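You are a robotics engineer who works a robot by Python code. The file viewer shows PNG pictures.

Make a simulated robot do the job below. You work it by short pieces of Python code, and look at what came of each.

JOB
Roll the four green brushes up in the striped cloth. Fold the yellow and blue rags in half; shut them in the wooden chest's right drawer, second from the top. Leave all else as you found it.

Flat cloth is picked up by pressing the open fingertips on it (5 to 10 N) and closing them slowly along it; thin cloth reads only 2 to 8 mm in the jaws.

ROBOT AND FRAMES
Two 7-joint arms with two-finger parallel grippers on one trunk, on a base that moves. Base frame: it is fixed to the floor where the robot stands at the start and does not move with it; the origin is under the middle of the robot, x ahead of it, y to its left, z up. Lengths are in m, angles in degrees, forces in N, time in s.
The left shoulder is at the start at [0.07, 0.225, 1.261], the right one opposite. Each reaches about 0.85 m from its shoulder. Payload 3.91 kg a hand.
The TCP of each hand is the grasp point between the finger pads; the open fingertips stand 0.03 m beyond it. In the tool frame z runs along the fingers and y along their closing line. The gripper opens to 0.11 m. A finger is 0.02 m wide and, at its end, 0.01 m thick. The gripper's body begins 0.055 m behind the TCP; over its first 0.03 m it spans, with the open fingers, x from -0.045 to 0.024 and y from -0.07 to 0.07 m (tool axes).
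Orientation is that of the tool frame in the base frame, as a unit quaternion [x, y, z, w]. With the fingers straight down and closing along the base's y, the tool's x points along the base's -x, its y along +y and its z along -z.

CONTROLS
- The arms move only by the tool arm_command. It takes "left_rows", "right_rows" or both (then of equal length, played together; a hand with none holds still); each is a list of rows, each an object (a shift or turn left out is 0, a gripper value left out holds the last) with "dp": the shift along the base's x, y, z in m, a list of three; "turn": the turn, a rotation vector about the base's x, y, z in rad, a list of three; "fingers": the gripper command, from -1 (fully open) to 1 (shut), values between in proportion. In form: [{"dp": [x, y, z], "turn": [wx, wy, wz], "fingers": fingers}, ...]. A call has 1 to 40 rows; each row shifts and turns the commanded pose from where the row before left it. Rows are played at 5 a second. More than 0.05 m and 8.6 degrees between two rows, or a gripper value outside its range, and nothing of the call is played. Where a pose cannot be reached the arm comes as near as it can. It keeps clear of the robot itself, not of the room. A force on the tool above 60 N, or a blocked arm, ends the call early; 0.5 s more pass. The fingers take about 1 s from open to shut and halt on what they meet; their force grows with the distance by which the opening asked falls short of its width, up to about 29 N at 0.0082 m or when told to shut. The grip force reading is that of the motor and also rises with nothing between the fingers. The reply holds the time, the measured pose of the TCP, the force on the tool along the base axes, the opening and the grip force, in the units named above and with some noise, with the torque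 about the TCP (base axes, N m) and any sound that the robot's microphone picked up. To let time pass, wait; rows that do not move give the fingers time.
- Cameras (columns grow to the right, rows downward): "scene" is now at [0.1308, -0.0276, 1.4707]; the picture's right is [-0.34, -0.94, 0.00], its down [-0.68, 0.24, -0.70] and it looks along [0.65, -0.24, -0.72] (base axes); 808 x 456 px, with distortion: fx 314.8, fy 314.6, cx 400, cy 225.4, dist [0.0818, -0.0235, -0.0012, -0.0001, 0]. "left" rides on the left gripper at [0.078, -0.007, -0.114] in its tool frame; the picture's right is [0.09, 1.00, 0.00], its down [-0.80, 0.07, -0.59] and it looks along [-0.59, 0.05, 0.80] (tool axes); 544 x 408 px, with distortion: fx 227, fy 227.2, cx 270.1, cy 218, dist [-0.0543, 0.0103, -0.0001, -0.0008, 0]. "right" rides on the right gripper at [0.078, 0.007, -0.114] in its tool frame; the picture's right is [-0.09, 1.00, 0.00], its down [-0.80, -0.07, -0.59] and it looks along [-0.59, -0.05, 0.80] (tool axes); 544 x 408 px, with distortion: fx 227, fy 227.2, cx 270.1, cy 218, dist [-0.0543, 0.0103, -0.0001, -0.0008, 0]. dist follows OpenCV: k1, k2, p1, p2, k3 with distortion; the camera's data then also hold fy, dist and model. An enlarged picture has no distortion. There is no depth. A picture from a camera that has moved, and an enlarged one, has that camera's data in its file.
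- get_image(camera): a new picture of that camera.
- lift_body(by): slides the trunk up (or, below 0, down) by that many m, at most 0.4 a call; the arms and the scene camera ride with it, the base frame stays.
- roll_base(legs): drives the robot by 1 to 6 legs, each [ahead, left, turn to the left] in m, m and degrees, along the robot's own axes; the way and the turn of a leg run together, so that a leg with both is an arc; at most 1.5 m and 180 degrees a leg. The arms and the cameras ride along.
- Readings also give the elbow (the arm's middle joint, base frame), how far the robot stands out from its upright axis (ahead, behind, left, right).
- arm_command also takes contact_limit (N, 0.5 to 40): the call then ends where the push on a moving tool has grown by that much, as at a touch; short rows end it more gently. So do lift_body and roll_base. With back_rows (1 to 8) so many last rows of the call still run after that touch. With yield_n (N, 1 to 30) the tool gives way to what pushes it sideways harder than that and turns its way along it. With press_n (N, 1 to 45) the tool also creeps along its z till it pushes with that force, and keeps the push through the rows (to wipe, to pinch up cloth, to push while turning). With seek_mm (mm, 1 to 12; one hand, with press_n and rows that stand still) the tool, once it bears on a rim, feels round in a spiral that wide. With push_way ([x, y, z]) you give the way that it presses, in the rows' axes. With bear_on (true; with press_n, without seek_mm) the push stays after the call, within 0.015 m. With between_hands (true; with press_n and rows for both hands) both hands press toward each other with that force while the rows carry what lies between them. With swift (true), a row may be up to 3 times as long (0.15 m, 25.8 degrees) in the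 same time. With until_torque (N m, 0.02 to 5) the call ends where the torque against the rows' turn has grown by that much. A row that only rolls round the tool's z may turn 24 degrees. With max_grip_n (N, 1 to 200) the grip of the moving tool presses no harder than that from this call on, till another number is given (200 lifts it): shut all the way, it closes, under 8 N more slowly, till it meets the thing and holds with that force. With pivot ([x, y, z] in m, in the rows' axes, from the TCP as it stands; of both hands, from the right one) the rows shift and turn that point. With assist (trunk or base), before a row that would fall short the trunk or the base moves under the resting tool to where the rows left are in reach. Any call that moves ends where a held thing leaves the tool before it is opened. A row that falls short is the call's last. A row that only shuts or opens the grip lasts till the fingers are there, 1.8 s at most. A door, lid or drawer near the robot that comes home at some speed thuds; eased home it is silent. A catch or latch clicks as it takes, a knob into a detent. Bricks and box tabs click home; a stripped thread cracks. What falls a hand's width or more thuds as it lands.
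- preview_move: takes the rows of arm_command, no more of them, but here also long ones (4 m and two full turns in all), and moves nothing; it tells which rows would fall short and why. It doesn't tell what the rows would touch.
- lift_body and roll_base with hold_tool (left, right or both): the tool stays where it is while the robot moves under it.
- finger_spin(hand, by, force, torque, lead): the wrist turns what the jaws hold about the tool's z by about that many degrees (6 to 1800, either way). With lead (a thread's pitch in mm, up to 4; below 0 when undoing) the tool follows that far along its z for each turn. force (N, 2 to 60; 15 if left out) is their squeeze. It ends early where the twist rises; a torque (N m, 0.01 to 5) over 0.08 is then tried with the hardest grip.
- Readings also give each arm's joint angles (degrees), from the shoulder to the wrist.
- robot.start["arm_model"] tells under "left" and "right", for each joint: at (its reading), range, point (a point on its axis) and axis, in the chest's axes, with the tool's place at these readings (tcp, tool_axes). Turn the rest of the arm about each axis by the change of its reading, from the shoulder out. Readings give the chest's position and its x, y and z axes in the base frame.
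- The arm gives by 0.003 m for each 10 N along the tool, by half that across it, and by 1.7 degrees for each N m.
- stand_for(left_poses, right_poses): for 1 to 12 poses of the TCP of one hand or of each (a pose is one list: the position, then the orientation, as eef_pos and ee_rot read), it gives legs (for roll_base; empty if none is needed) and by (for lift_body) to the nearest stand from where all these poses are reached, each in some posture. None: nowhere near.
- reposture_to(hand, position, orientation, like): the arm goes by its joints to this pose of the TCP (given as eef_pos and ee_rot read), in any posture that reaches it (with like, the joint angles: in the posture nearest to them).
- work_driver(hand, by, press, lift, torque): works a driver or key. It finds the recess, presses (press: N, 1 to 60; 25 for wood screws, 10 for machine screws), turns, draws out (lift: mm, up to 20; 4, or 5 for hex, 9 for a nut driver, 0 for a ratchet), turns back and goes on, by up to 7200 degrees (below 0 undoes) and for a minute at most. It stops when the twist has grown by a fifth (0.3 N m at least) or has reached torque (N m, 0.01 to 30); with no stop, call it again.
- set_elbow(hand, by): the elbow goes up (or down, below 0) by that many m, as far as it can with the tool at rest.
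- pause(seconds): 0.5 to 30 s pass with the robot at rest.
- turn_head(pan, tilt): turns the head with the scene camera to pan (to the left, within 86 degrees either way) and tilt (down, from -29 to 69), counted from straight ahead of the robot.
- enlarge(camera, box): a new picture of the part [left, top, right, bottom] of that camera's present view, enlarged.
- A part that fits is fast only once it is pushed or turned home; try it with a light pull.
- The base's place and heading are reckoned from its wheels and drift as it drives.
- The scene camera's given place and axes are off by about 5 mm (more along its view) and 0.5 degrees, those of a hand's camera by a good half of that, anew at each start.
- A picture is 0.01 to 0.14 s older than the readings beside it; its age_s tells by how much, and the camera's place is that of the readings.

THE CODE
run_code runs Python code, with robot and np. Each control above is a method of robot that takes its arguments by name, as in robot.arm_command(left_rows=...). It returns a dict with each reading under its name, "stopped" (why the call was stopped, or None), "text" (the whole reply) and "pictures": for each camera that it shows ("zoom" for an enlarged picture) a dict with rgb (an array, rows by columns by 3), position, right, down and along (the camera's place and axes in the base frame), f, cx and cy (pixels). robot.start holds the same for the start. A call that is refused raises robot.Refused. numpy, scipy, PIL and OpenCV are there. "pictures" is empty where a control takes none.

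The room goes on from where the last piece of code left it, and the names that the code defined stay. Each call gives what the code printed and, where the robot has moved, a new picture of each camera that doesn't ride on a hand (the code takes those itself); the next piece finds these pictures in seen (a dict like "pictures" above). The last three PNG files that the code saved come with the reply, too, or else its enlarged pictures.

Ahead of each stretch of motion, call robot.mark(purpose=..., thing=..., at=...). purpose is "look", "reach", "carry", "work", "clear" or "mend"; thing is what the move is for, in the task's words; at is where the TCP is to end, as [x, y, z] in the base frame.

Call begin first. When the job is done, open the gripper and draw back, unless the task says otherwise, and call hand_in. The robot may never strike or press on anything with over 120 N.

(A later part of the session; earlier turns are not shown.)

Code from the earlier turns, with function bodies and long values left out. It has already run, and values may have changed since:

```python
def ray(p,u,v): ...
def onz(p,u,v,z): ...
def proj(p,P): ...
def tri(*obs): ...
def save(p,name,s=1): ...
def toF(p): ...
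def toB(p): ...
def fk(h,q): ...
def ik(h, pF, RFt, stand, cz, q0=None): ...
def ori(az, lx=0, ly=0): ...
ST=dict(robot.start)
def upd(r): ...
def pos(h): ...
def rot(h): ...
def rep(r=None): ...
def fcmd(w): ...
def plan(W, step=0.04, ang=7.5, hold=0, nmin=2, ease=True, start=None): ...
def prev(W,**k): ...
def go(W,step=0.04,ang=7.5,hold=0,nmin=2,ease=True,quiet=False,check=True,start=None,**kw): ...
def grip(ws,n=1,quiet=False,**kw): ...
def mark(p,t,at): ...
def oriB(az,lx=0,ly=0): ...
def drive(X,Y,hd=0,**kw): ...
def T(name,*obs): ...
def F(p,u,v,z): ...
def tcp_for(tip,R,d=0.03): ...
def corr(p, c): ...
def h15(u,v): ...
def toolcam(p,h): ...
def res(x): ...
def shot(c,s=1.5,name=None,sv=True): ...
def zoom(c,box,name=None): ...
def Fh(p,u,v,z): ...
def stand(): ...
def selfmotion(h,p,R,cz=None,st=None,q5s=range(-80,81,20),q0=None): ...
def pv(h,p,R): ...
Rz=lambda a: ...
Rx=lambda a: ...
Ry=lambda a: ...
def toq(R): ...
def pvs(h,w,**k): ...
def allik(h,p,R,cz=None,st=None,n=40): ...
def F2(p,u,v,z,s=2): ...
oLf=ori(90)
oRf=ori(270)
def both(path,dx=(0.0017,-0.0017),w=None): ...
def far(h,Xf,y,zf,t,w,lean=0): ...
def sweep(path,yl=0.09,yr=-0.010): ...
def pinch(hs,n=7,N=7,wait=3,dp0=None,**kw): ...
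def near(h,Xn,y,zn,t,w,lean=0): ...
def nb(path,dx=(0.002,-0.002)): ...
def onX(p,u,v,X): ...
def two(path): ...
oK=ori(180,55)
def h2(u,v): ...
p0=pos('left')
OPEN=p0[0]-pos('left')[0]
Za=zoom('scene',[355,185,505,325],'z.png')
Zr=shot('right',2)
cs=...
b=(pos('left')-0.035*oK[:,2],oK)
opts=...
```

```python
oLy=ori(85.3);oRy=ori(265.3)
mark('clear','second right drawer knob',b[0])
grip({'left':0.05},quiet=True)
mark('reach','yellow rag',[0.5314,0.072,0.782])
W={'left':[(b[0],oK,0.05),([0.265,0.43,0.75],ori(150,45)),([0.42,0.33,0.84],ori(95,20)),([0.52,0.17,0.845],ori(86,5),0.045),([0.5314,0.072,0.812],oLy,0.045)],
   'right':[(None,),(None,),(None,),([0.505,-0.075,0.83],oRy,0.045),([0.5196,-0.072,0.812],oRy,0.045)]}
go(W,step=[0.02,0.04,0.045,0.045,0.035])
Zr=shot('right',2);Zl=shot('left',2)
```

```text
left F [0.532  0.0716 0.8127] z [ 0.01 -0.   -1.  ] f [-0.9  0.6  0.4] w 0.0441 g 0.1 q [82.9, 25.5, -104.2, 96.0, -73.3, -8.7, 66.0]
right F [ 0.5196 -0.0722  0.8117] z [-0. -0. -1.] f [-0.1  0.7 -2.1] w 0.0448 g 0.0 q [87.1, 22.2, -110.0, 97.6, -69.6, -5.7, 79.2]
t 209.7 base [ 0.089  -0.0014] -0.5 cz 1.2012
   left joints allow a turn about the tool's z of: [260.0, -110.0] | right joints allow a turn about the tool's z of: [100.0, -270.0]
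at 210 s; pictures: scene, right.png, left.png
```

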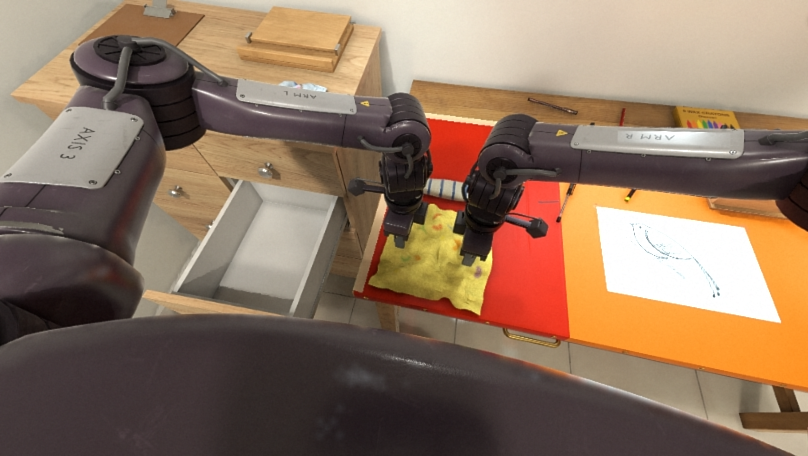

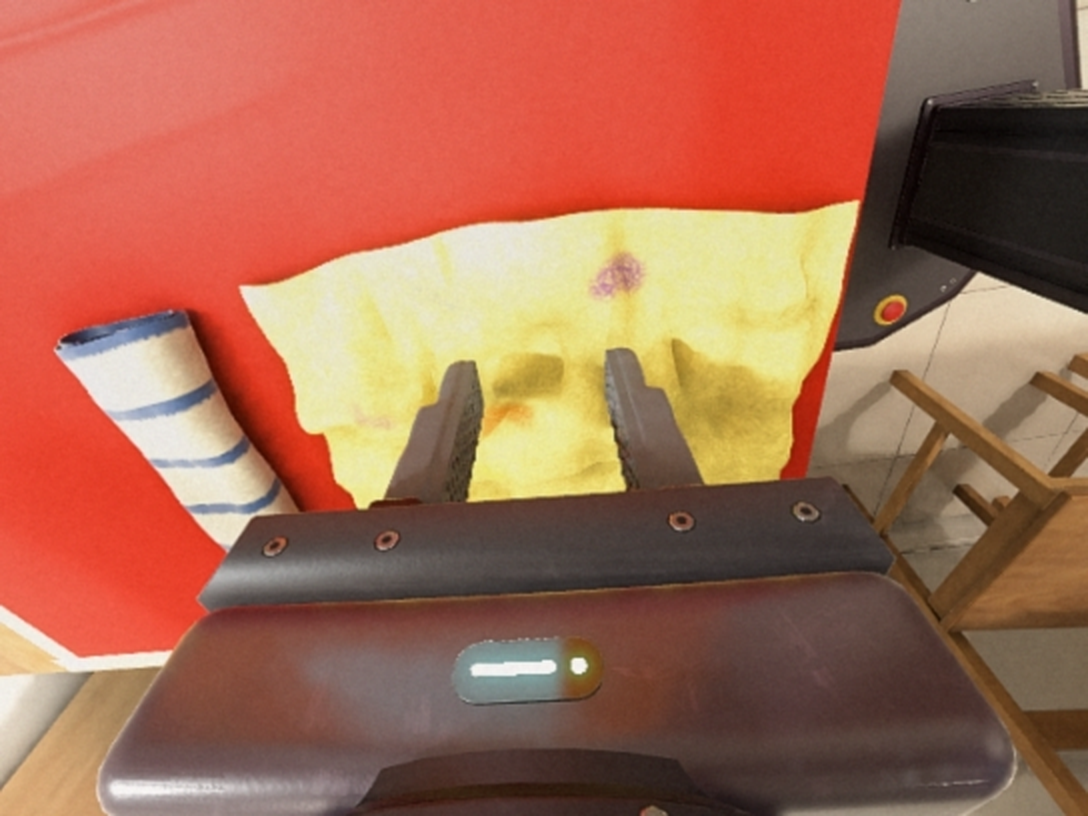

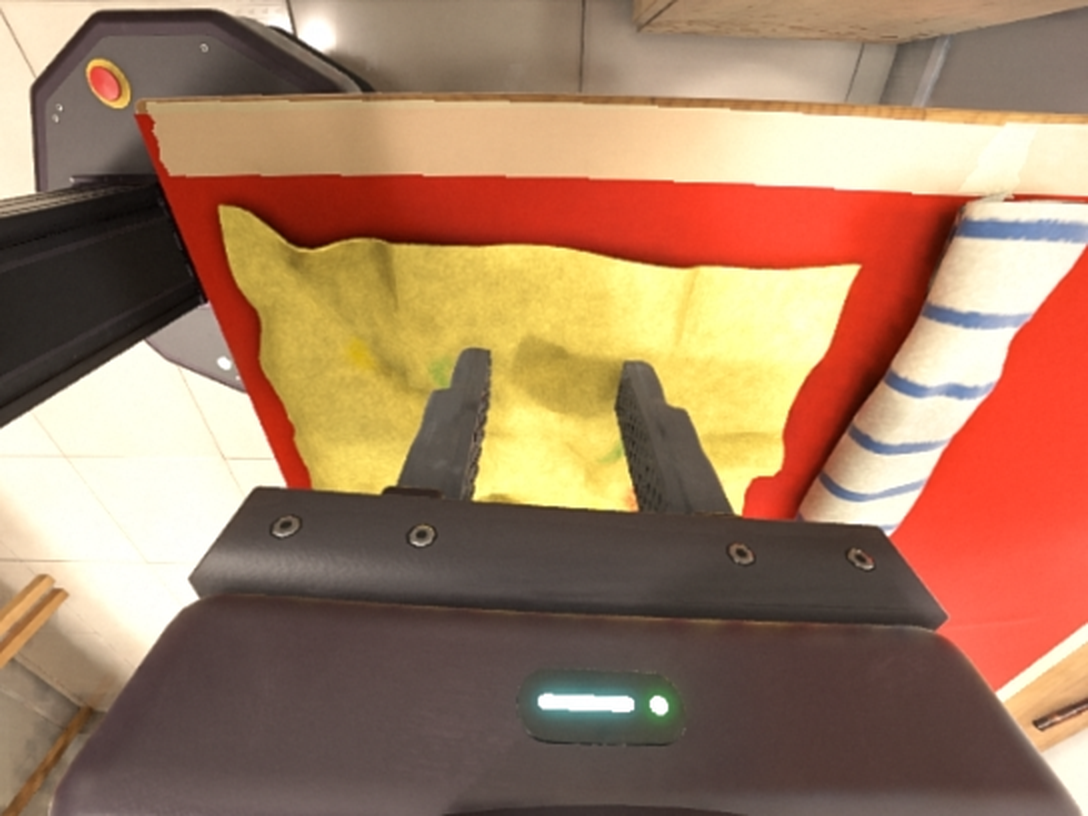

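```python
nl=F2(Zl,219,206,0.754);fl=F2(Zl,860,265,0.753);fr=F2(Zr,240,286,0.753);nr=F2(Zr,858,201,0.754);print(nl,fl,fr,nr)
print('at hands',F2(Zl,259,335,0.754),F2(Zl,820,362,0.754),F2(Zr,290,370,0.754),F2(Zr,826,340,0.754))
print('chair',F2(Zr,897,372,0),F2(Zr,1040,374,0),F2(Zl,48,578,0),F2(Zl,85,710,0))
mL=(nl+fl)/2;mR=(nr+fr)/2;c=(mL+mR)/2;u=(mL-mR)/np.linalg.norm(mL-mR);print(c,u,np.linalg.norm(mL-mR))
pL=c+0.072*u;pR=c-0.072*u;print(pL,pR)
```

```text
[0.4164 0.1218 0.754 ] [0.6457 0.1047 0.753 ] [ 0.6308 -0.1186  0.753 ] [ 0.3992 -0.1075  0.754 ]
at hands [0.4141 0.0742 0.754 ] [0.6446 0.0649 0.754 ] [ 0.6285 -0.0811  0.754 ] [ 0.4015 -0.054   0.754 ]
chair [-0.2403  0.4841  0.    ] [-0.6056  0.5524  0.    ] [-1.187  -1.1727 -0.    ] [-1.7432 -2.2806  0.    ]
[0.523  0.0001 0.7535] [0.0709 0.9975 0.    ] 0.2268896386696651
[0.5281 0.0719 0.7535] [ 0.5179 -0.0717  0.7535]
at 210 s; pictures: none, as the robot has not moved
```

```python
oLy=ori(85.9);oRy=ori(265.9)
W={'left':[([0.529,0.072,0.795],oLy),([0.529,0.072,0.7845],oLy)],'right':[([0.517,-0.072,0.795],oRy),([0.517,-0.072,0.7845],oRy)]}
go(W,step=[0.012,0.006],quiet=True)
r=pinch(['left','right'],n=10,N=9,wait=4)
Zr=shot('right',1.5);Zl=shot('left',1.5);Za=zoom('scene',[355,185,505,325],'z.png')
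```

```text
left F [0.5285 0.0717 0.7814] z [ 0. -0. -1.] f [-0.4 -0.2  9.7] w 0.0021 g 29.1 q [79.3, 24.6, -105.5, 92.7, -70.2, -10.8, 64.0]
right F [ 0.5176 -0.0716  0.7815] z [ 0.01  0.01 -1.  ] f [ 1.6 -1.6  8.7] w 0.0028 g 5.5 q [83.5, 21.7, -111.5, 94.8, -66.0, -8.3, 76.3]
t 219.9 base [ 0.089  -0.0014] -0.5 cz 1.2012
   left joints allow a turn about the tool's z of: [250.0, -110.0] | right joints allow a turn about the tool's z of: [100.0, -260.0]
at 220 s; pictures: scene, right.png, left.png, z.png
```

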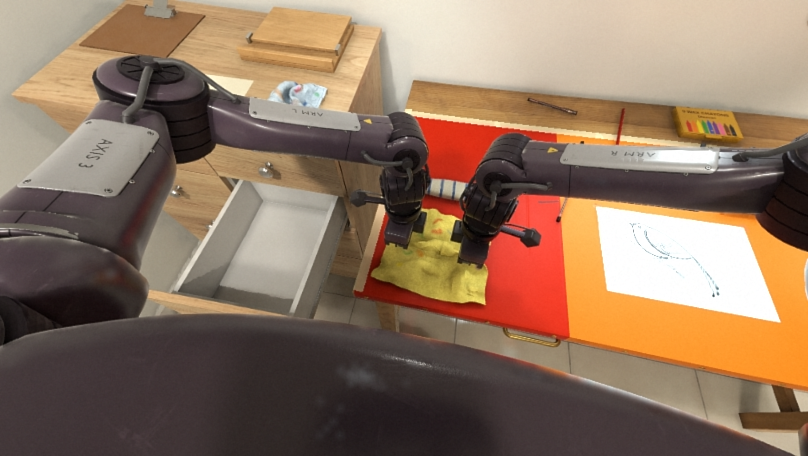

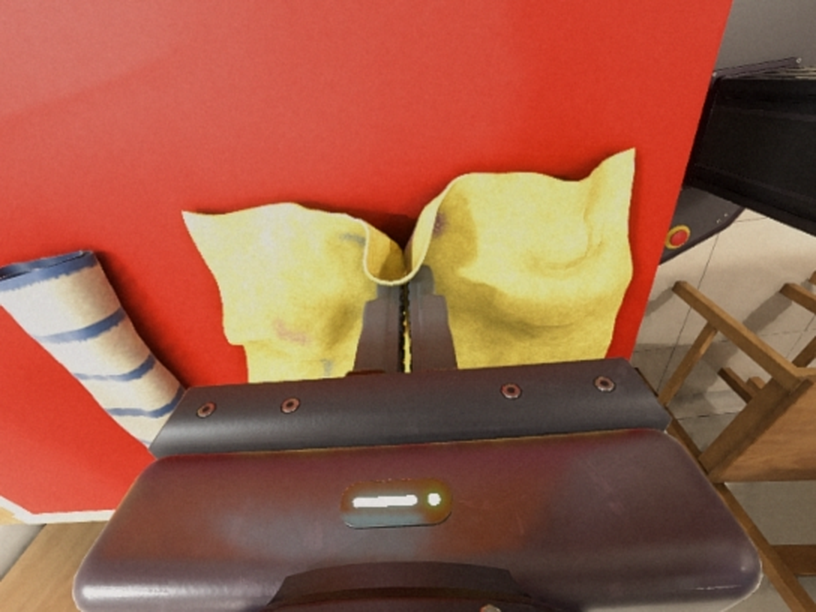

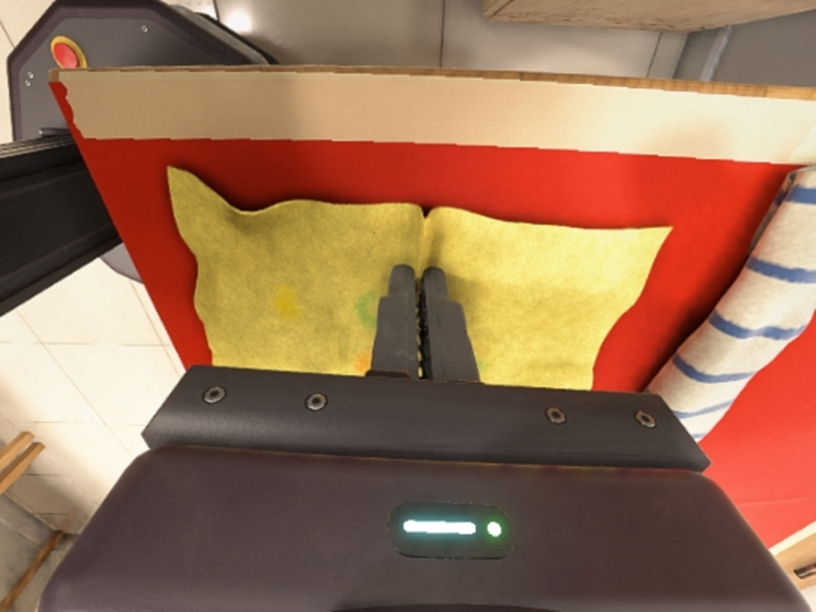

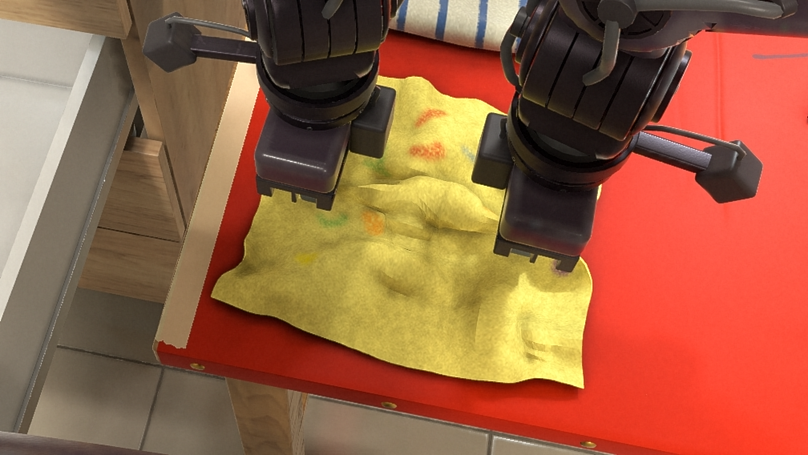

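```python
nl=Fh(Zl,168,166,0.754);fl=Fh(Zl,672,227,0.753);fr=Fh(Zr,182,211,0.753);nr=Fh(Zr,635,148,0.754);print(nl,fl,fr,nr)
n=np.array([u[1],-u[0],0])
print('left',(nl-pos('left'))@n,(fl-pos('left'))@n,'right',(nr-pos('right'))@n,(fr-pos('right'))@n)
print('at hands L',(Fh(Zl,196,265,0.754)-pos('left'))@n,(Fh(Zl,645,282,0.754)-pos('left'))@n,'R',(Fh(Zr,633,265,0.754)-pos('right'))@n,(Fh(Zr,215,275,0.754)-pos('right'))@n)
a=zoom('left',[235,120,335,240],'left.png');b=zoom('right',[220,110,330,240],'right.png')
```

```text
[0.4324 0.122  0.754 ] [0.6362 0.103  0.753 ] [ 0.6061 -0.1234  0.753 ] [ 0.4206 -0.1168  0.754 ]
left -0.0993628637345705 0.10519990720524294 right -0.09349422515718557 0.09194623522030287
at hands L -0.0993313418625108 0.1059256060211372 R -0.10709940687589335 0.08997887620692042
at 220 s; pictures: left.png, right.png
```

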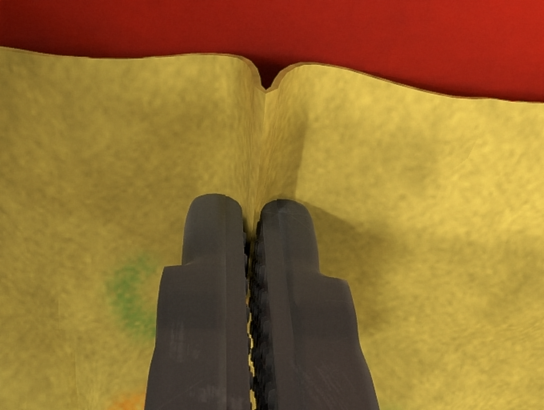

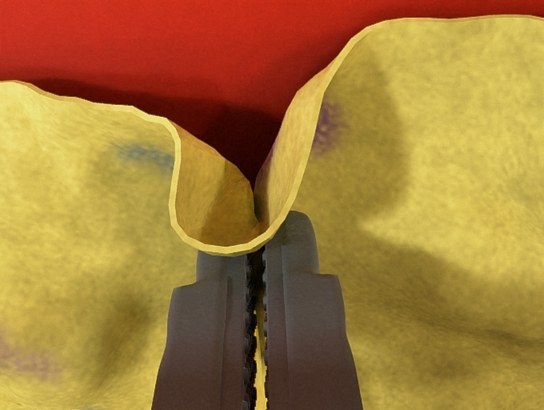

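```python
mark('work','yellow rag',[0.523,-0.072,0.905])
r=upd(robot.arm_command(left_rows=[{'dp':[0,0,0.001],'fingers':1}]*2,right_rows=[{'dp':[0,0,0.001],'fingers':1}]*2));print(ST['left_grasp_force'],ST['right_grasp_force'])
go({'left':[([0.528,0.072,0.80],oLy),([0.523,0.0725,0.835],oLf)],'right':[([0.518,-0.072,0.80],oRy),([0.523,-0.0725,0.835],oRf)]},step=[0.008,0.014])
r=upd(robot.lift_body(by=0.08));rep(r)
Zr=shot('right',1.5);Zl=shot('left',1.5);Za=zoom('scene',[355,185,505,325],'z.png')
```

```text
29.0 5.3
left F [0.5235 0.0732 0.8343] z [-0.  0. -1.] f [ 0.8 -1.1  1. ] w 0.0021 g 28.9 q [89.9, 25.5, -108.6, 100.7, -71.9, -3.6, 74.9]
right F [ 0.5227 -0.0734  0.8323] z [-0. -0. -1.] f [ 0.8 -1.5 -3.7] w 0.0028 g 5.0 q [89.3, 23.2, -108.1, 99.1, -72.1, -3.6, 75.2]
t 222.1 base [ 0.089  -0.0014] -0.5 cz 1.1985
   left joints allow a turn about the tool's z of: [260.0, -100.0] | right joints allow a turn about the tool's z of: [100.0, -260.0]
left F [0.5239 0.0732 0.9136] z [-0.  0. -1.] f [0.6 0.4 0.2] w 0.0021 g 29.2 q [90.1, 25.5, -108.8, 100.7, -71.7, -3.5, 74.9]
right F [ 0.5229 -0.0737  0.9116] z [-0. -0. -1.] f [ 2.8 -1.  -1.7] w 0.0028 g 5.4 q [89.8, 23.1, -108.8, 99.3, -71.6, -3.3, 75.4]
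t 223.6 base [ 0.089  -0.0014] -0.5 cz 1.278
at 225 s; pictures: scene, right.png, left.png, z.png
```

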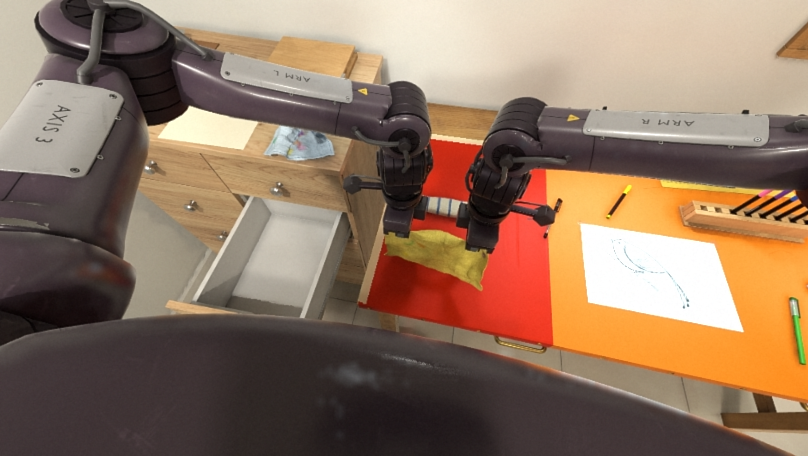

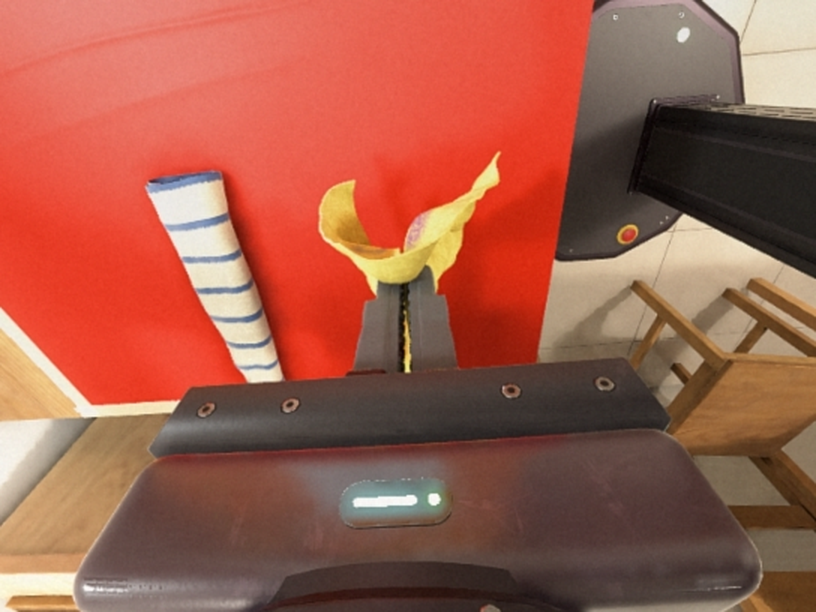

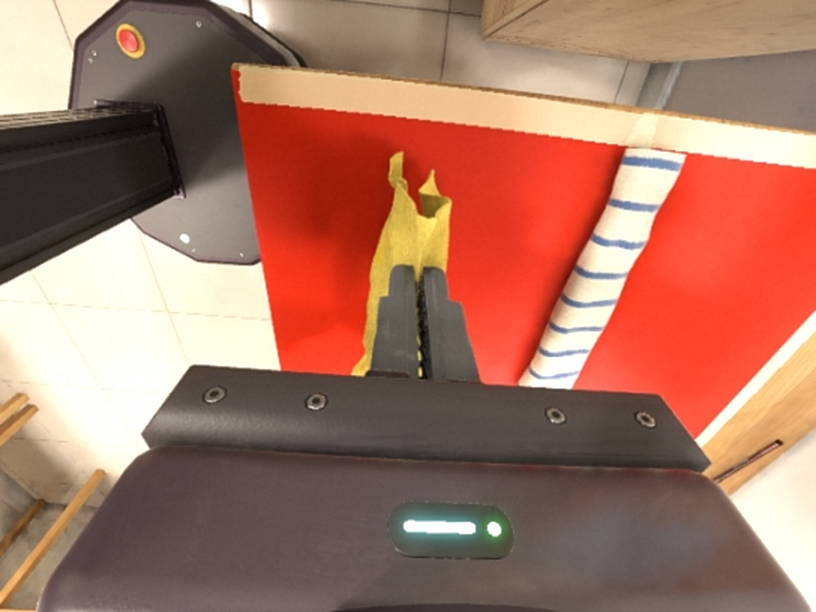

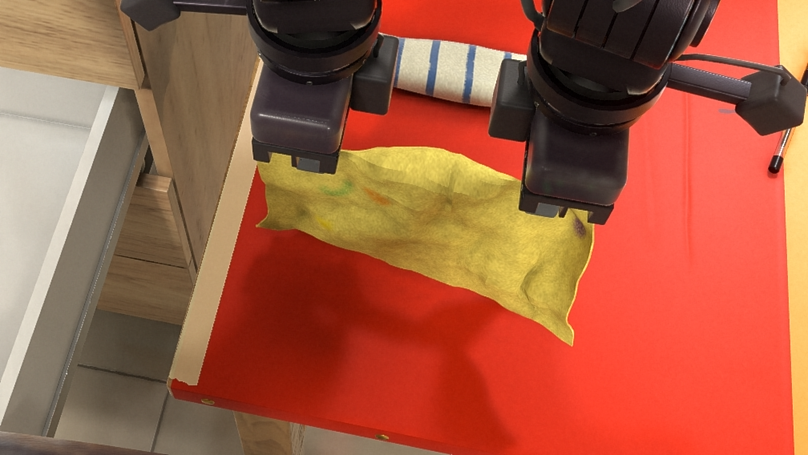

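```python
mark('carry','yellow rag',[0.56,0.364,0.585])
drive(0.10,0.4365)
Zr=shot('right',1.5);Zl=shot('left',1.5);Sa=shot('scene',sv=False)
```

```text
left F [0.5306 0.5215 0.914 ] z [-0.  0. -1.] f [0.  0.2 0.1] w 0.0021 g 29.3 q [90.1, 25.5, -108.8, 100.8, -71.7, -3.5, 75.0]
right F [0.5326 0.3747 0.9122] z [-0. -0. -1.] f [-0.6  1.1 -3. ] w 0.0028 g 5.5 q [89.8, 23.1, -108.7, 99.3, -71.6, -3.3, 75.4]
t 228.0 base [0.096  0.4354] 0.8 cz 1.278
at 228 s; pictures: scene, right.png, left.png
```

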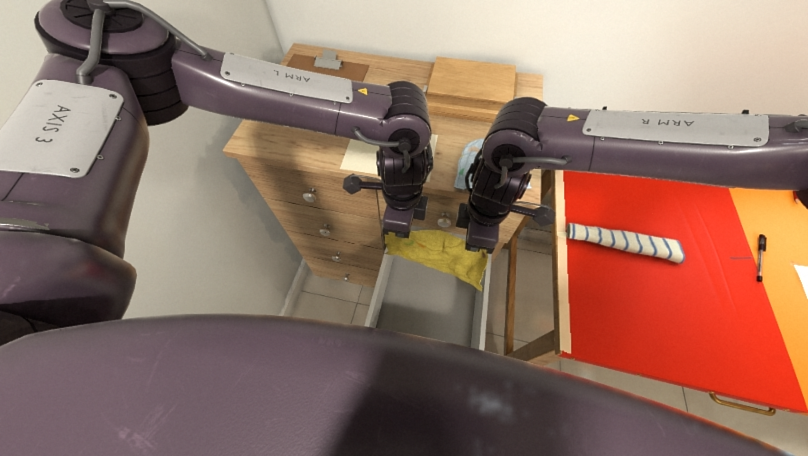

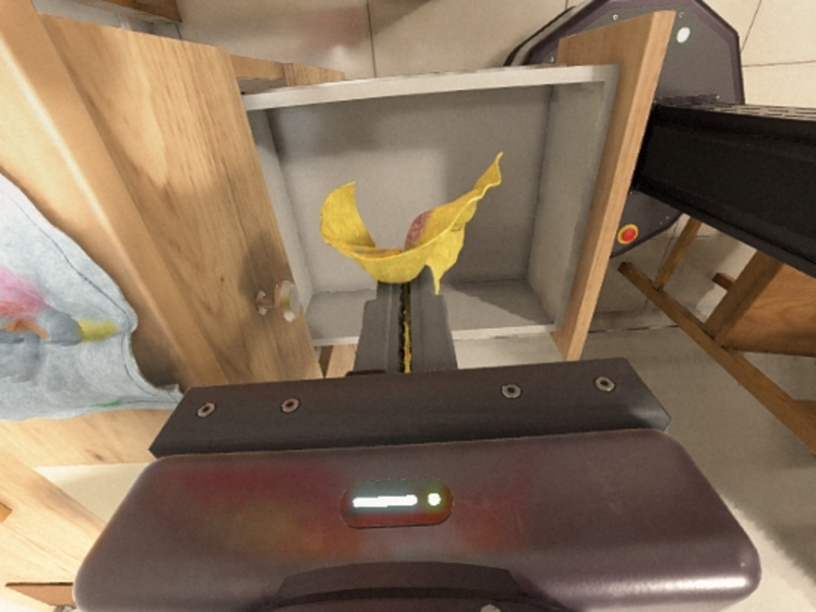

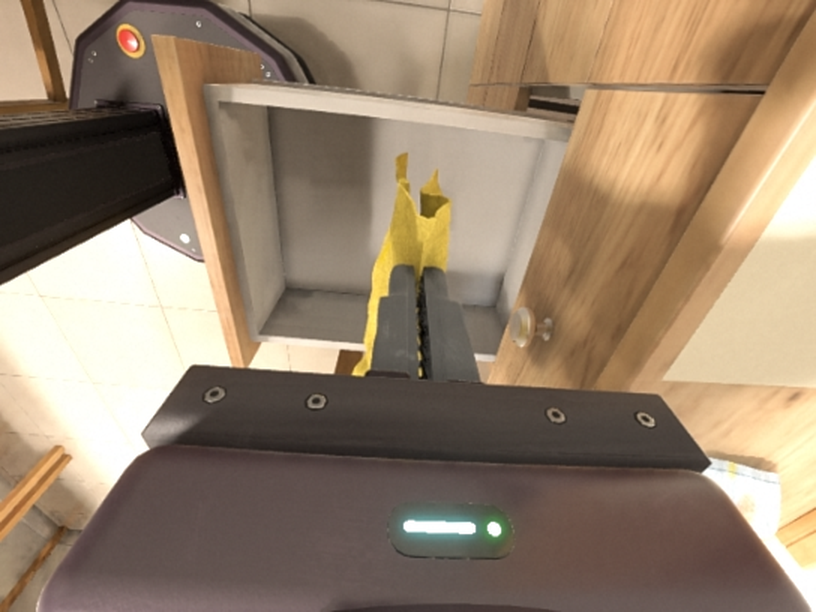

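```python
a=T('top in FR',(Zr,*h15(604,82)),(Zl,*h15(259,335)));b=T('top in FL',(Zr,*h15(556,324)),(Zl,*h15(219,102)))
T('knob1',(Zr,*h15(292,301)),(Zl,*h15(519,327)))
T('panel R',(Zr,*h15(656,12)),(Zl,*h15(245,365)));T('panel L',(Zr,*h15(566,360)),(Zl,*h15(176,38)))
zt_=(a[2]+b[2])/2
print('wall R',Fh(Zr,246,110,zt_),Fh(Zl,495,355,zt_),'wall L',Fh(Zl,570,140,zt_),Fh(Zr,313,340,zt_))
def onY(p,u,v,Y):
    o,w=ray(p,u,v);o=toF(o);w=toF(w);return o+w*(Y-o[1])/w[1]
print('floor',onY(Zr,*h15(527,279),b[1]),onY(Zr,*h15(312,293),b[1]),onY(Zl,*h15(286,289),a[1]),onY(Zl,*h15(495,305),a[1]))
Za=zoom('scene',[370,215,510,305],'z.png')
```

```text
top in FR [0.3518 0.3039 0.671 ] [0.0012, 0.0012]
top in FL [0.35   0.5668 0.6699] [0.0019, 0.0019]
knob1 [0.6324 0.4357 0.787 ] [0.0008, 0.0008]
panel R [0.3299 0.2597 0.6852] [0.0025, 0.0025]
panel L [0.3368 0.6093 0.6945] [0.0011, 0.0011]
wall R [0.6697 0.3012 0.6704] [0.6717 0.306  0.6704] wall L [0.6732 0.5717 0.6704] [0.6705 0.5663 0.6704]
floor [0.3498 0.5668 0.5469] [0.7    0.5668 0.5421] [0.3537 0.3039 0.5488] [0.7008 0.3039 0.5349]
at 228 s; pictures: z.png
```

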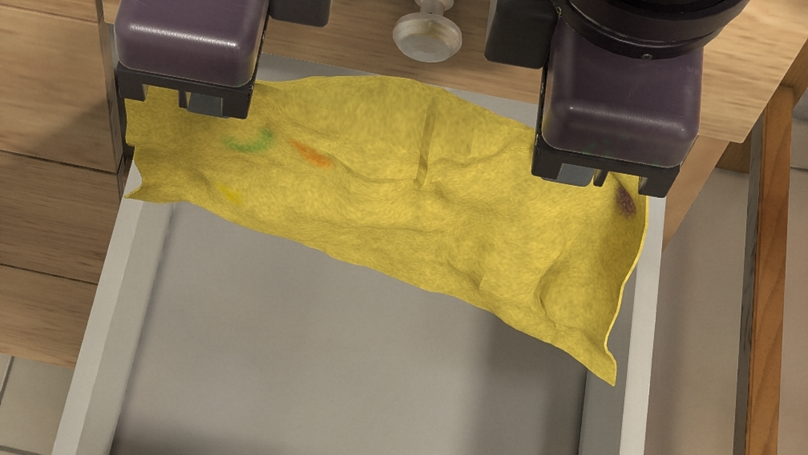

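```python
a=T('NR',(Za,614,385),(Zr,*h15(501,152)));b=T('NL',(Za,128,197),(Zl,*h15(405,152)))
print('FR',[Fh(Zr,354,180,z) for z in (0.78,0.79,0.80)],'FL',[Fh(Zl,433,168,z) for z in (0.775,0.785)])
print('R fold end',[Fh(Zr,385,258,z) for z in (0.89,0.90,0.91)], 'R edge',[Fh(Zr,320,215,z) for z in (0.82,0.84,0.86)])
Yc=0.4355
def lay_path(dz):
    return two([(0.42,Yc,0.0735,0.72+dz,0),(0.405,Yc,0.0735,0.655+dz,0),(0.45,Yc,0.0735,0.625+dz,0),(0.52,Yc,0.0735,0.585+dz,0),(0.56,Yc,0.0735,0.565+dz,0)])
for dz in (0.1,0.15,0.2): print(dz,end=' ');prev(lay_path(dz),step=0.03)
```

```text
NR [0.4726 0.332  0.8095] [0.0002, 0.0002]
NL [0.521  0.5594 0.7861] [0.0013, 0.0013]
FR [array([0.5654, 0.347 , 0.78  ]), array([0.5638, 0.3449, 0.79  ]), array([0.5623, 0.3428, 0.8   ])] FL [array([0.5404, 0.5509, 0.775 ]), array([0.5395, 0.5528, 0.785 ])]
R fold end [array([0.5403, 0.3569, 0.89  ]), array([0.5394, 0.3524, 0.9   ]), array([0.5384, 0.3478, 0.91  ])] R edge [array([0.5833, 0.3569, 0.82  ]), array([0.578 , 0.3509, 0.84  ]), array([0.5726, 0.3449, 0.86  ])]
0.1 14 rows: every row is in reach
0.15 14 rows: every row is in reach
0.2 14 rows: every row is in reach
at 228 s; pictures: scene
```

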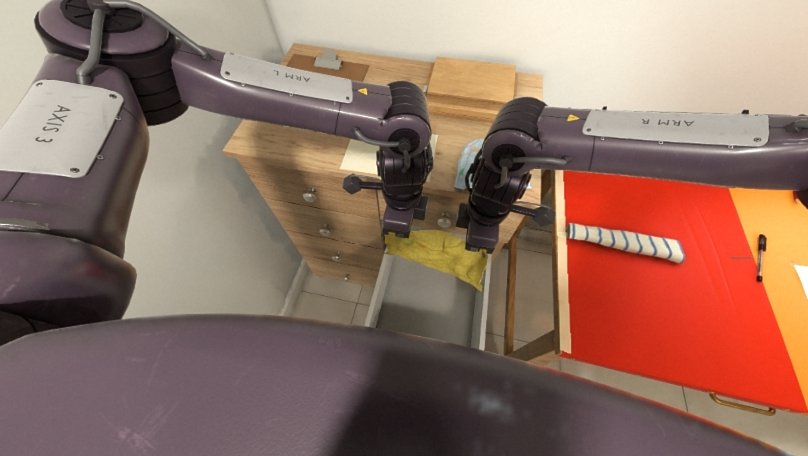

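```python
Yc=0.4375
go(two([(0.47,0.441,0.0735,0.865,0),(0.425,Yc,0.0735,0.83,0)]),step=0.02)
r=upd(robot.lift_body(by=-0.13));rep(r)
go(two([(0.418,Yc,0.0735,0.655,0),(0.45,Yc,0.0735,0.632,0),(0.50,Yc,0.0735,0.605,0)]),step=0.014)
Zr=shot('right',1.5);Zl=shot('left',1.5)
```

```text
left F [0.4249 0.5105 0.8605] z [-0.  0. -1.] f [1.2 1.1 1. ] w 0.0021 g 29.2 q [82.4, 25.1, -113.6, 114.0, -67.9, -17.0, 86.3]
right F [0.4241 0.3635 0.8604] z [-0. -0. -1.] f [ 1.1  0.5 -2.3] w 0.0028 g 5.1 q [82.4, 26.1, -113.9, 114.9, -67.9, -17.5, 87.3]
t 230.4 base [0.096  0.4355] 0.8 cz 1.2774
   left joints allow a turn about the tool's z of: [270.0, -90.0] | right joints allow a turn about the tool's z of: [90.0, -270.0]
left F [0.4243 0.5101 0.7309] z [-0.  0. -1.] f [ 0.1 -0.1 -1. ] w 0.0021 g 29.2 q [81.9, 25.0, -113.5, 113.7, -68.0, -17.3, 86.0]
right F [0.424  0.3632 0.7311] z [-0. -0. -1.] f [ 1.   0.2 -1.7] w 0.0028 g 5.6 q [82.0, 26.3, -113.8, 114.7, -67.8, -17.7, 87.0]
t 232.8 base [0.096  0.4355] 0.8 cz 1.1494
left F [0.5008 0.5111 0.6341] z [ 0. -0. -1.] f [-1.8  1.   0. ] w 0.0021 g 28.4 q [73.6, 18.7, -117.9, 87.0, -55.6, -14.2, 67.1]
right F [0.5004 0.3642 0.6346] z [ 0.  0. -1.] f [-0.1  0.1 -2.6] w 0.0028 g 5.2 q [73.7, 19.7, -118.0, 87.9, -55.7, -14.6, 68.8]
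t 235.8 base [0.096  0.4355] 0.8 cz 1.1489
   left joints allow a turn about the tool's z of: [260.0, -120.0] | right joints allow a turn about the tool's z of: [120.0, -260.0]
at 236 s; pictures: scene, right.png, left.png
```

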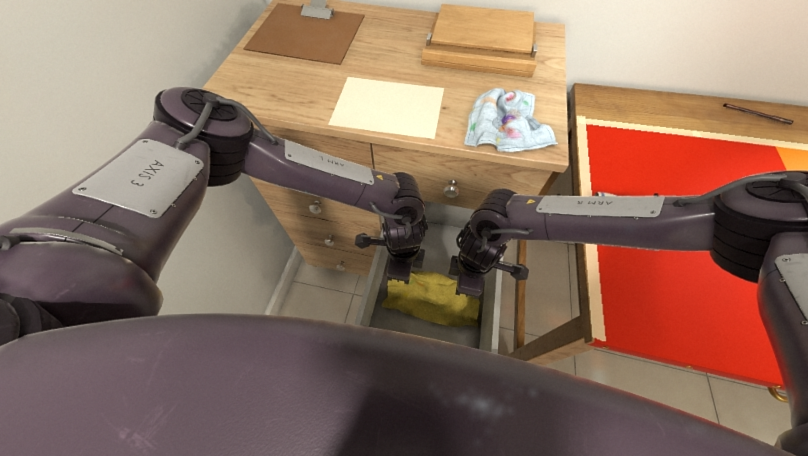

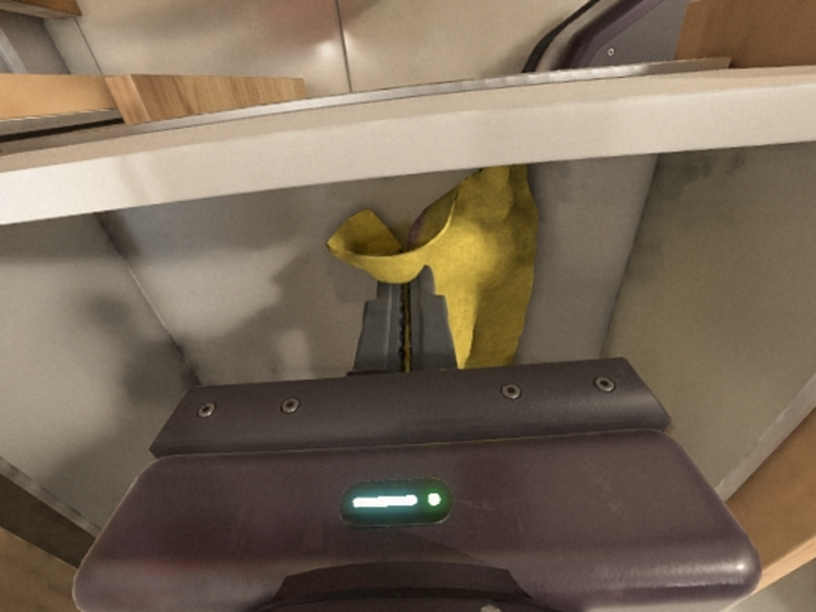

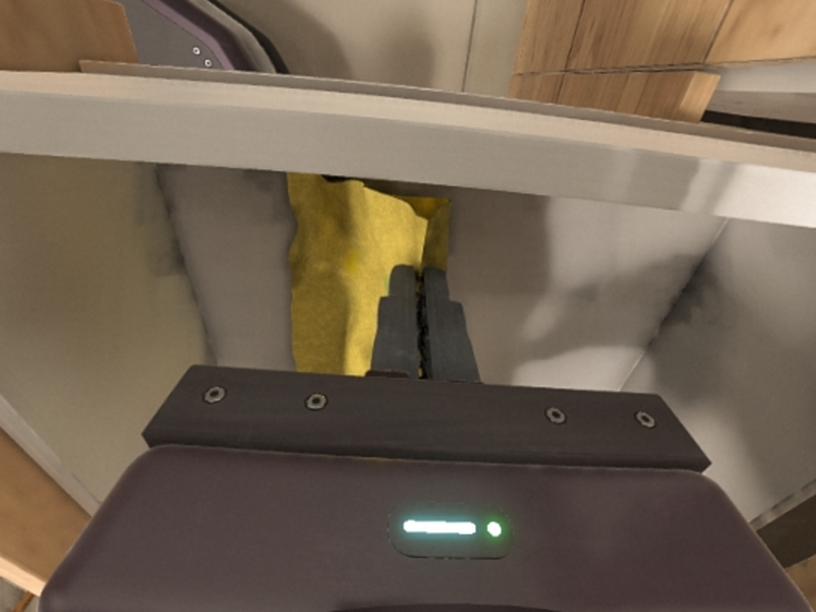

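```python
a=zoom('right',[200,95,380,250],'right.png');b=zoom('left',[170,95,350,250],'left.png');Za=zoom('scene',[375,255,500,335],'z.png')
print('lower corner',[Fh(Zr,372,210,z) for z in (0.54,0.55,0.56)],'bulge',[Fh(Zr,328,245,z) for z in (0.56,0.575,0.59)],'upper edge',Fh(Zr,530,200,0.545),Fh(Zl,292,250,0.545))
```

```text
lower corner [array([0.5197, 0.3471, 0.54  ]), array([0.5185, 0.3441, 0.55  ]), array([0.5172, 0.341 , 0.56  ])] bulge [array([0.5463, 0.3587, 0.56  ]), array([0.5421, 0.3528, 0.575 ]), array([0.5379, 0.3469, 0.59  ])] upper edge [0.4249 0.3487 0.545 ] [0.426  0.4945 0.545 ]
at 236 s; pictures: right.png, left.png, z.png
```

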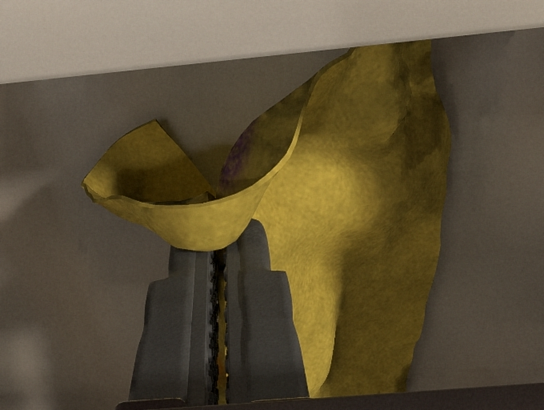

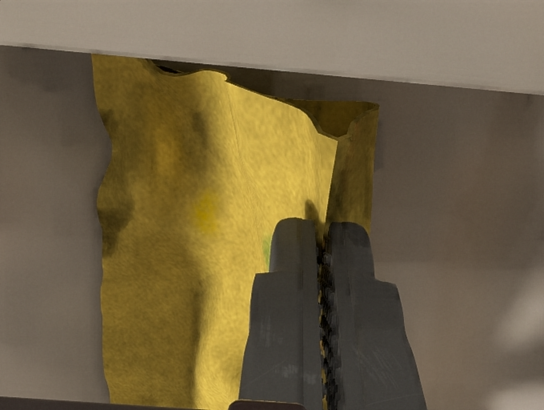

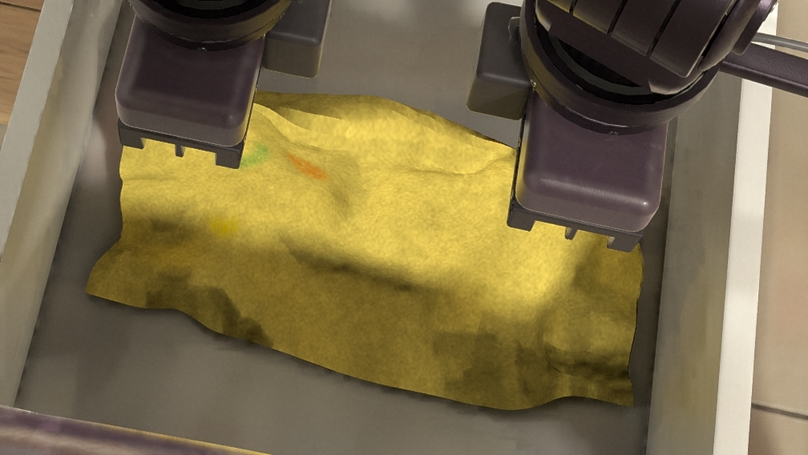

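```python
go(two([(0.525,Yc+0.002,0.0735,0.588,0),(0.555,Yc+0.004,0.0745,0.576,0),(0.578,Yc+0.005,0.0745,0.572,3)]),step=0.008)
a=zoom('right',[180,95,400,260],'right.png');b=zoom('left',[150,95,370,260],'left.png');Za=zoom('scene',[380,235,505,315],'z.png')
```

```text
left F [0.5762 0.517  0.6021] z [ 0.05  0.01 -1.  ] f [ 0.5  0.2 -0.2] w 0.0021 g 28.9 q [71.5, 11.6, -120.1, 67.0, -50.9, -7.6, 58.1]
right F [0.5766 0.3678 0.6017] z [ 0.05  0.   -1.  ] f [ 0.4 -1.5 -1.7] w 0.0028 g 5.0 q [71.4, 12.0, -120.0, 67.7, -50.3, -7.8, 59.7]
t 238.7 base [0.096  0.4355] 0.8 cz 1.1481
   left joints allow a turn about the tool's z of: [250.0, -270.0] | right joints allow a turn about the tool's z of: [260.0, -250.0]
at 239 s; pictures: scene, right.png, left.png, z.png
```

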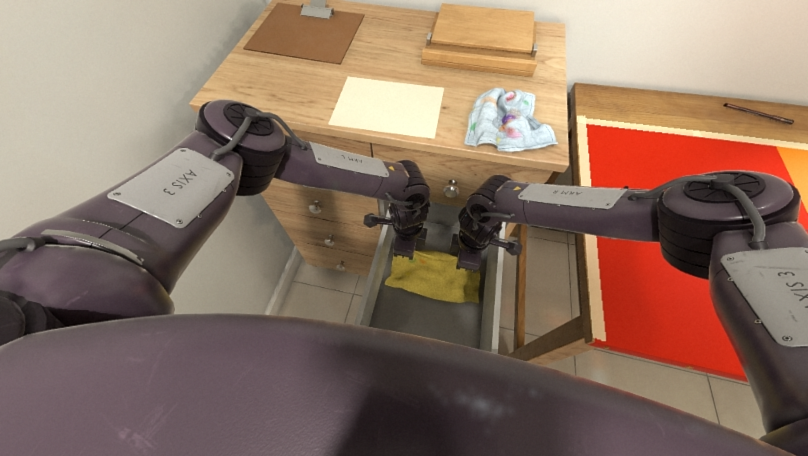

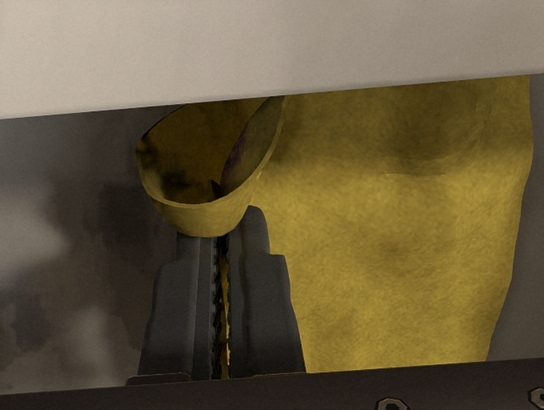

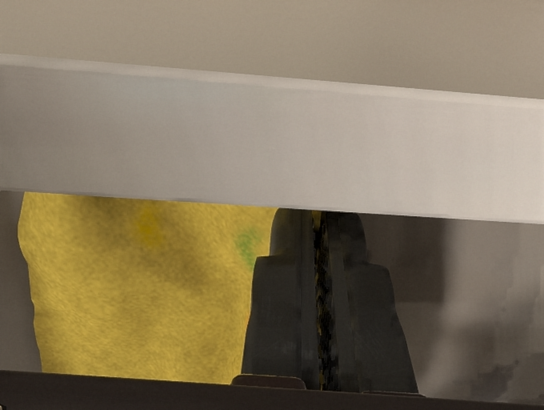

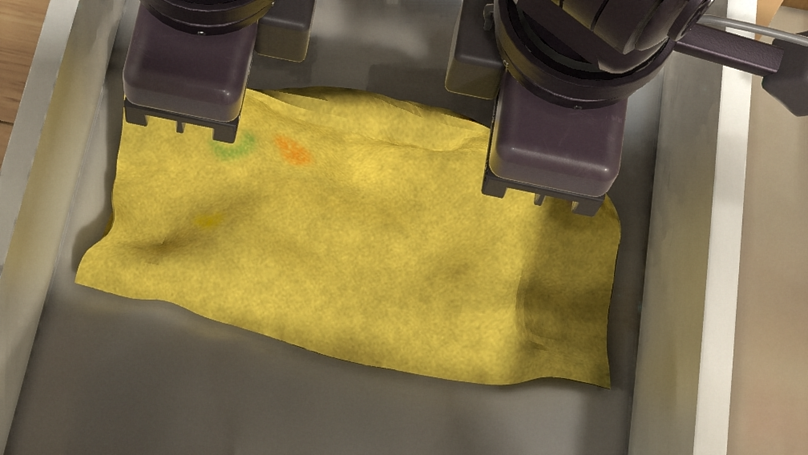

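```python
go(two([(0.603,Yc+0.004,0.0745,0.562,16)]),step=0.005,ang=4,contact_limit=7)
a=zoom('right',[180,95,400,260],'right.png');b=zoom('left',[150,95,370,260],'left.png');Za=zoom('scene',[380,230,505,310],'z.png')
```

```text
left F [0.5949 0.5171 0.5906] z [ 0.28 -0.   -0.96] f [-0.1  0.6  1.2] w 0.0021 g 28.7 q [70.0, 13.8, -122.7, 71.4, -40.0, -21.3, 57.7]
right F [0.5945 0.3672 0.5903] z [ 0.27  0.   -0.96] f [-1.1 -0.2 -0.2] w 0.0028 g 5.6 q [70.1, 13.4, -122.9, 71.5, -40.7, -21.6, 59.6]
t 241.0 base [0.096  0.4355] 0.8 cz 1.1481
   left joints allow a turn about the tool's z of: [250.0, -260.0] | right joints allow a turn about the tool's z of: [260.0, -250.0]
at 241 s; pictures: scene, right.png, left.png, z.png
```

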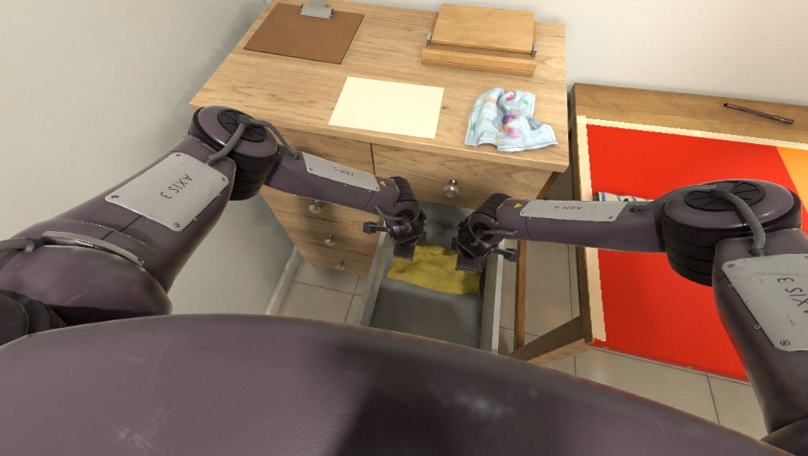

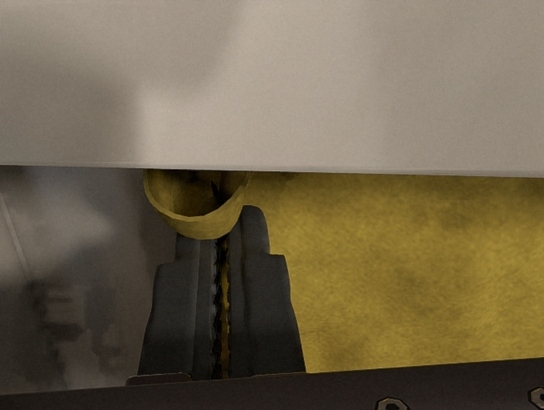

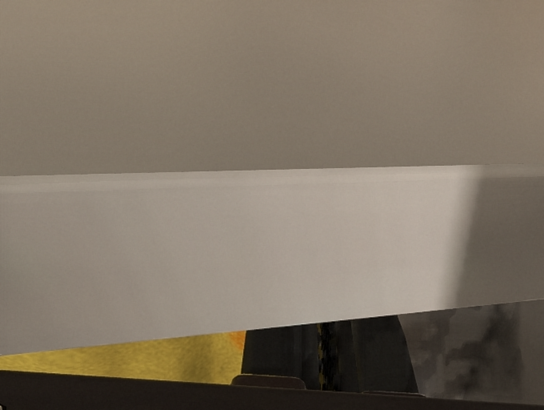

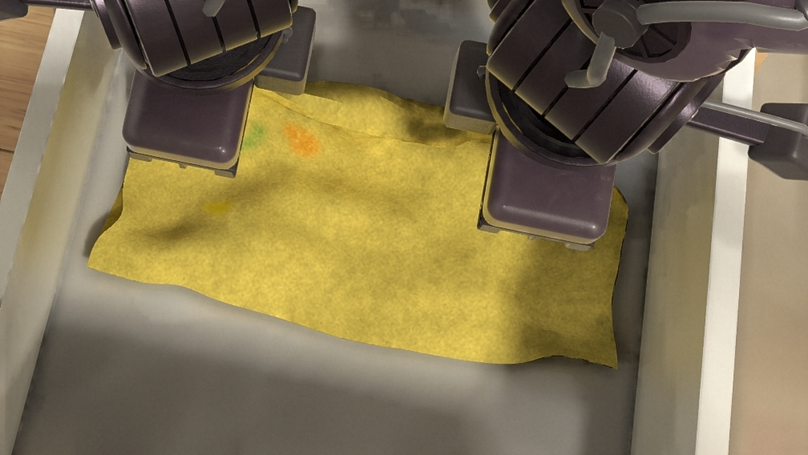

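```python
def nb2(path,Y,s):
    return {'left':[near('left',X,Y+s,z,t,w) for X,z,t,w in path],'right':[near('right',X,Y-s,z,t,w) for X,z,t,w in path]}
mark('clear','yellow rag',[0.52,0.367,0.72])
Y1=Yc+0.004
go(nb2([(0.602,0.562,20,0.02),(0.604,0.563,24,0.035),(0.617,0.563,27,0.035)],Y1,0.0745),step=0.004,ang=3,contact_limit=8)
go(nb2([(0.603,0.592,27,0.035),(0.55,0.66,15,0.035)],Y1,0.0745),step=[0.012,0.025])
Zr=shot('right',2);Zl=shot('left',2);Za=zoom('scene',[375,225,505,310],'z.png')
```

```text
left F [0.6193 0.5154 0.5979] z [ 0.45 -0.   -0.89] f [-0.2  0.6 -0.3] w 0.035 g 0.2 q [70.7, 13.6, -126.3, 73.1, -32.0, -30.7, 57.1]
right F [0.6189 0.3664 0.5977] z [ 0.45  0.   -0.89] f [ 0.9  0.2 -3.4] w 0.0347 g 0.0 q [70.3, 14.2, -125.5, 73.6, -32.4, -31.7, 58.3]
t 243.0 base [0.096  0.4355] 0.8 cz 1.149
   left joints allow a turn about the tool's z of: [250.0, -260.0] | right joints allow a turn about the tool's z of: [260.0, -250.0]
left F [0.5592 0.5166 0.6939] z [ 0.26 -0.   -0.96] f [-0.8 -0.8  0.4] w 0.035 g 0.0 q [81.5, 22.6, -117.6, 95.3, -54.2, -25.1, 69.4]
right F [0.5595 0.3681 0.6938] z [ 0.26 -0.01 -0.96] f [ 0.7 -2.6 -3.2] w 0.0347 g 0.0 q [80.7, 21.8, -116.6, 94.8, -56.1, -25.9, 71.2]
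t 244.9 base [0.0959 0.4356] 0.8 cz 1.1481
   left joints allow a turn about the tool's z of: [260.0, -300.0] | right joints allow a turn about the tool's z of: [300.0, -260.0]
at 245 s; pictures: scene, right.png, left.png, z.png
```

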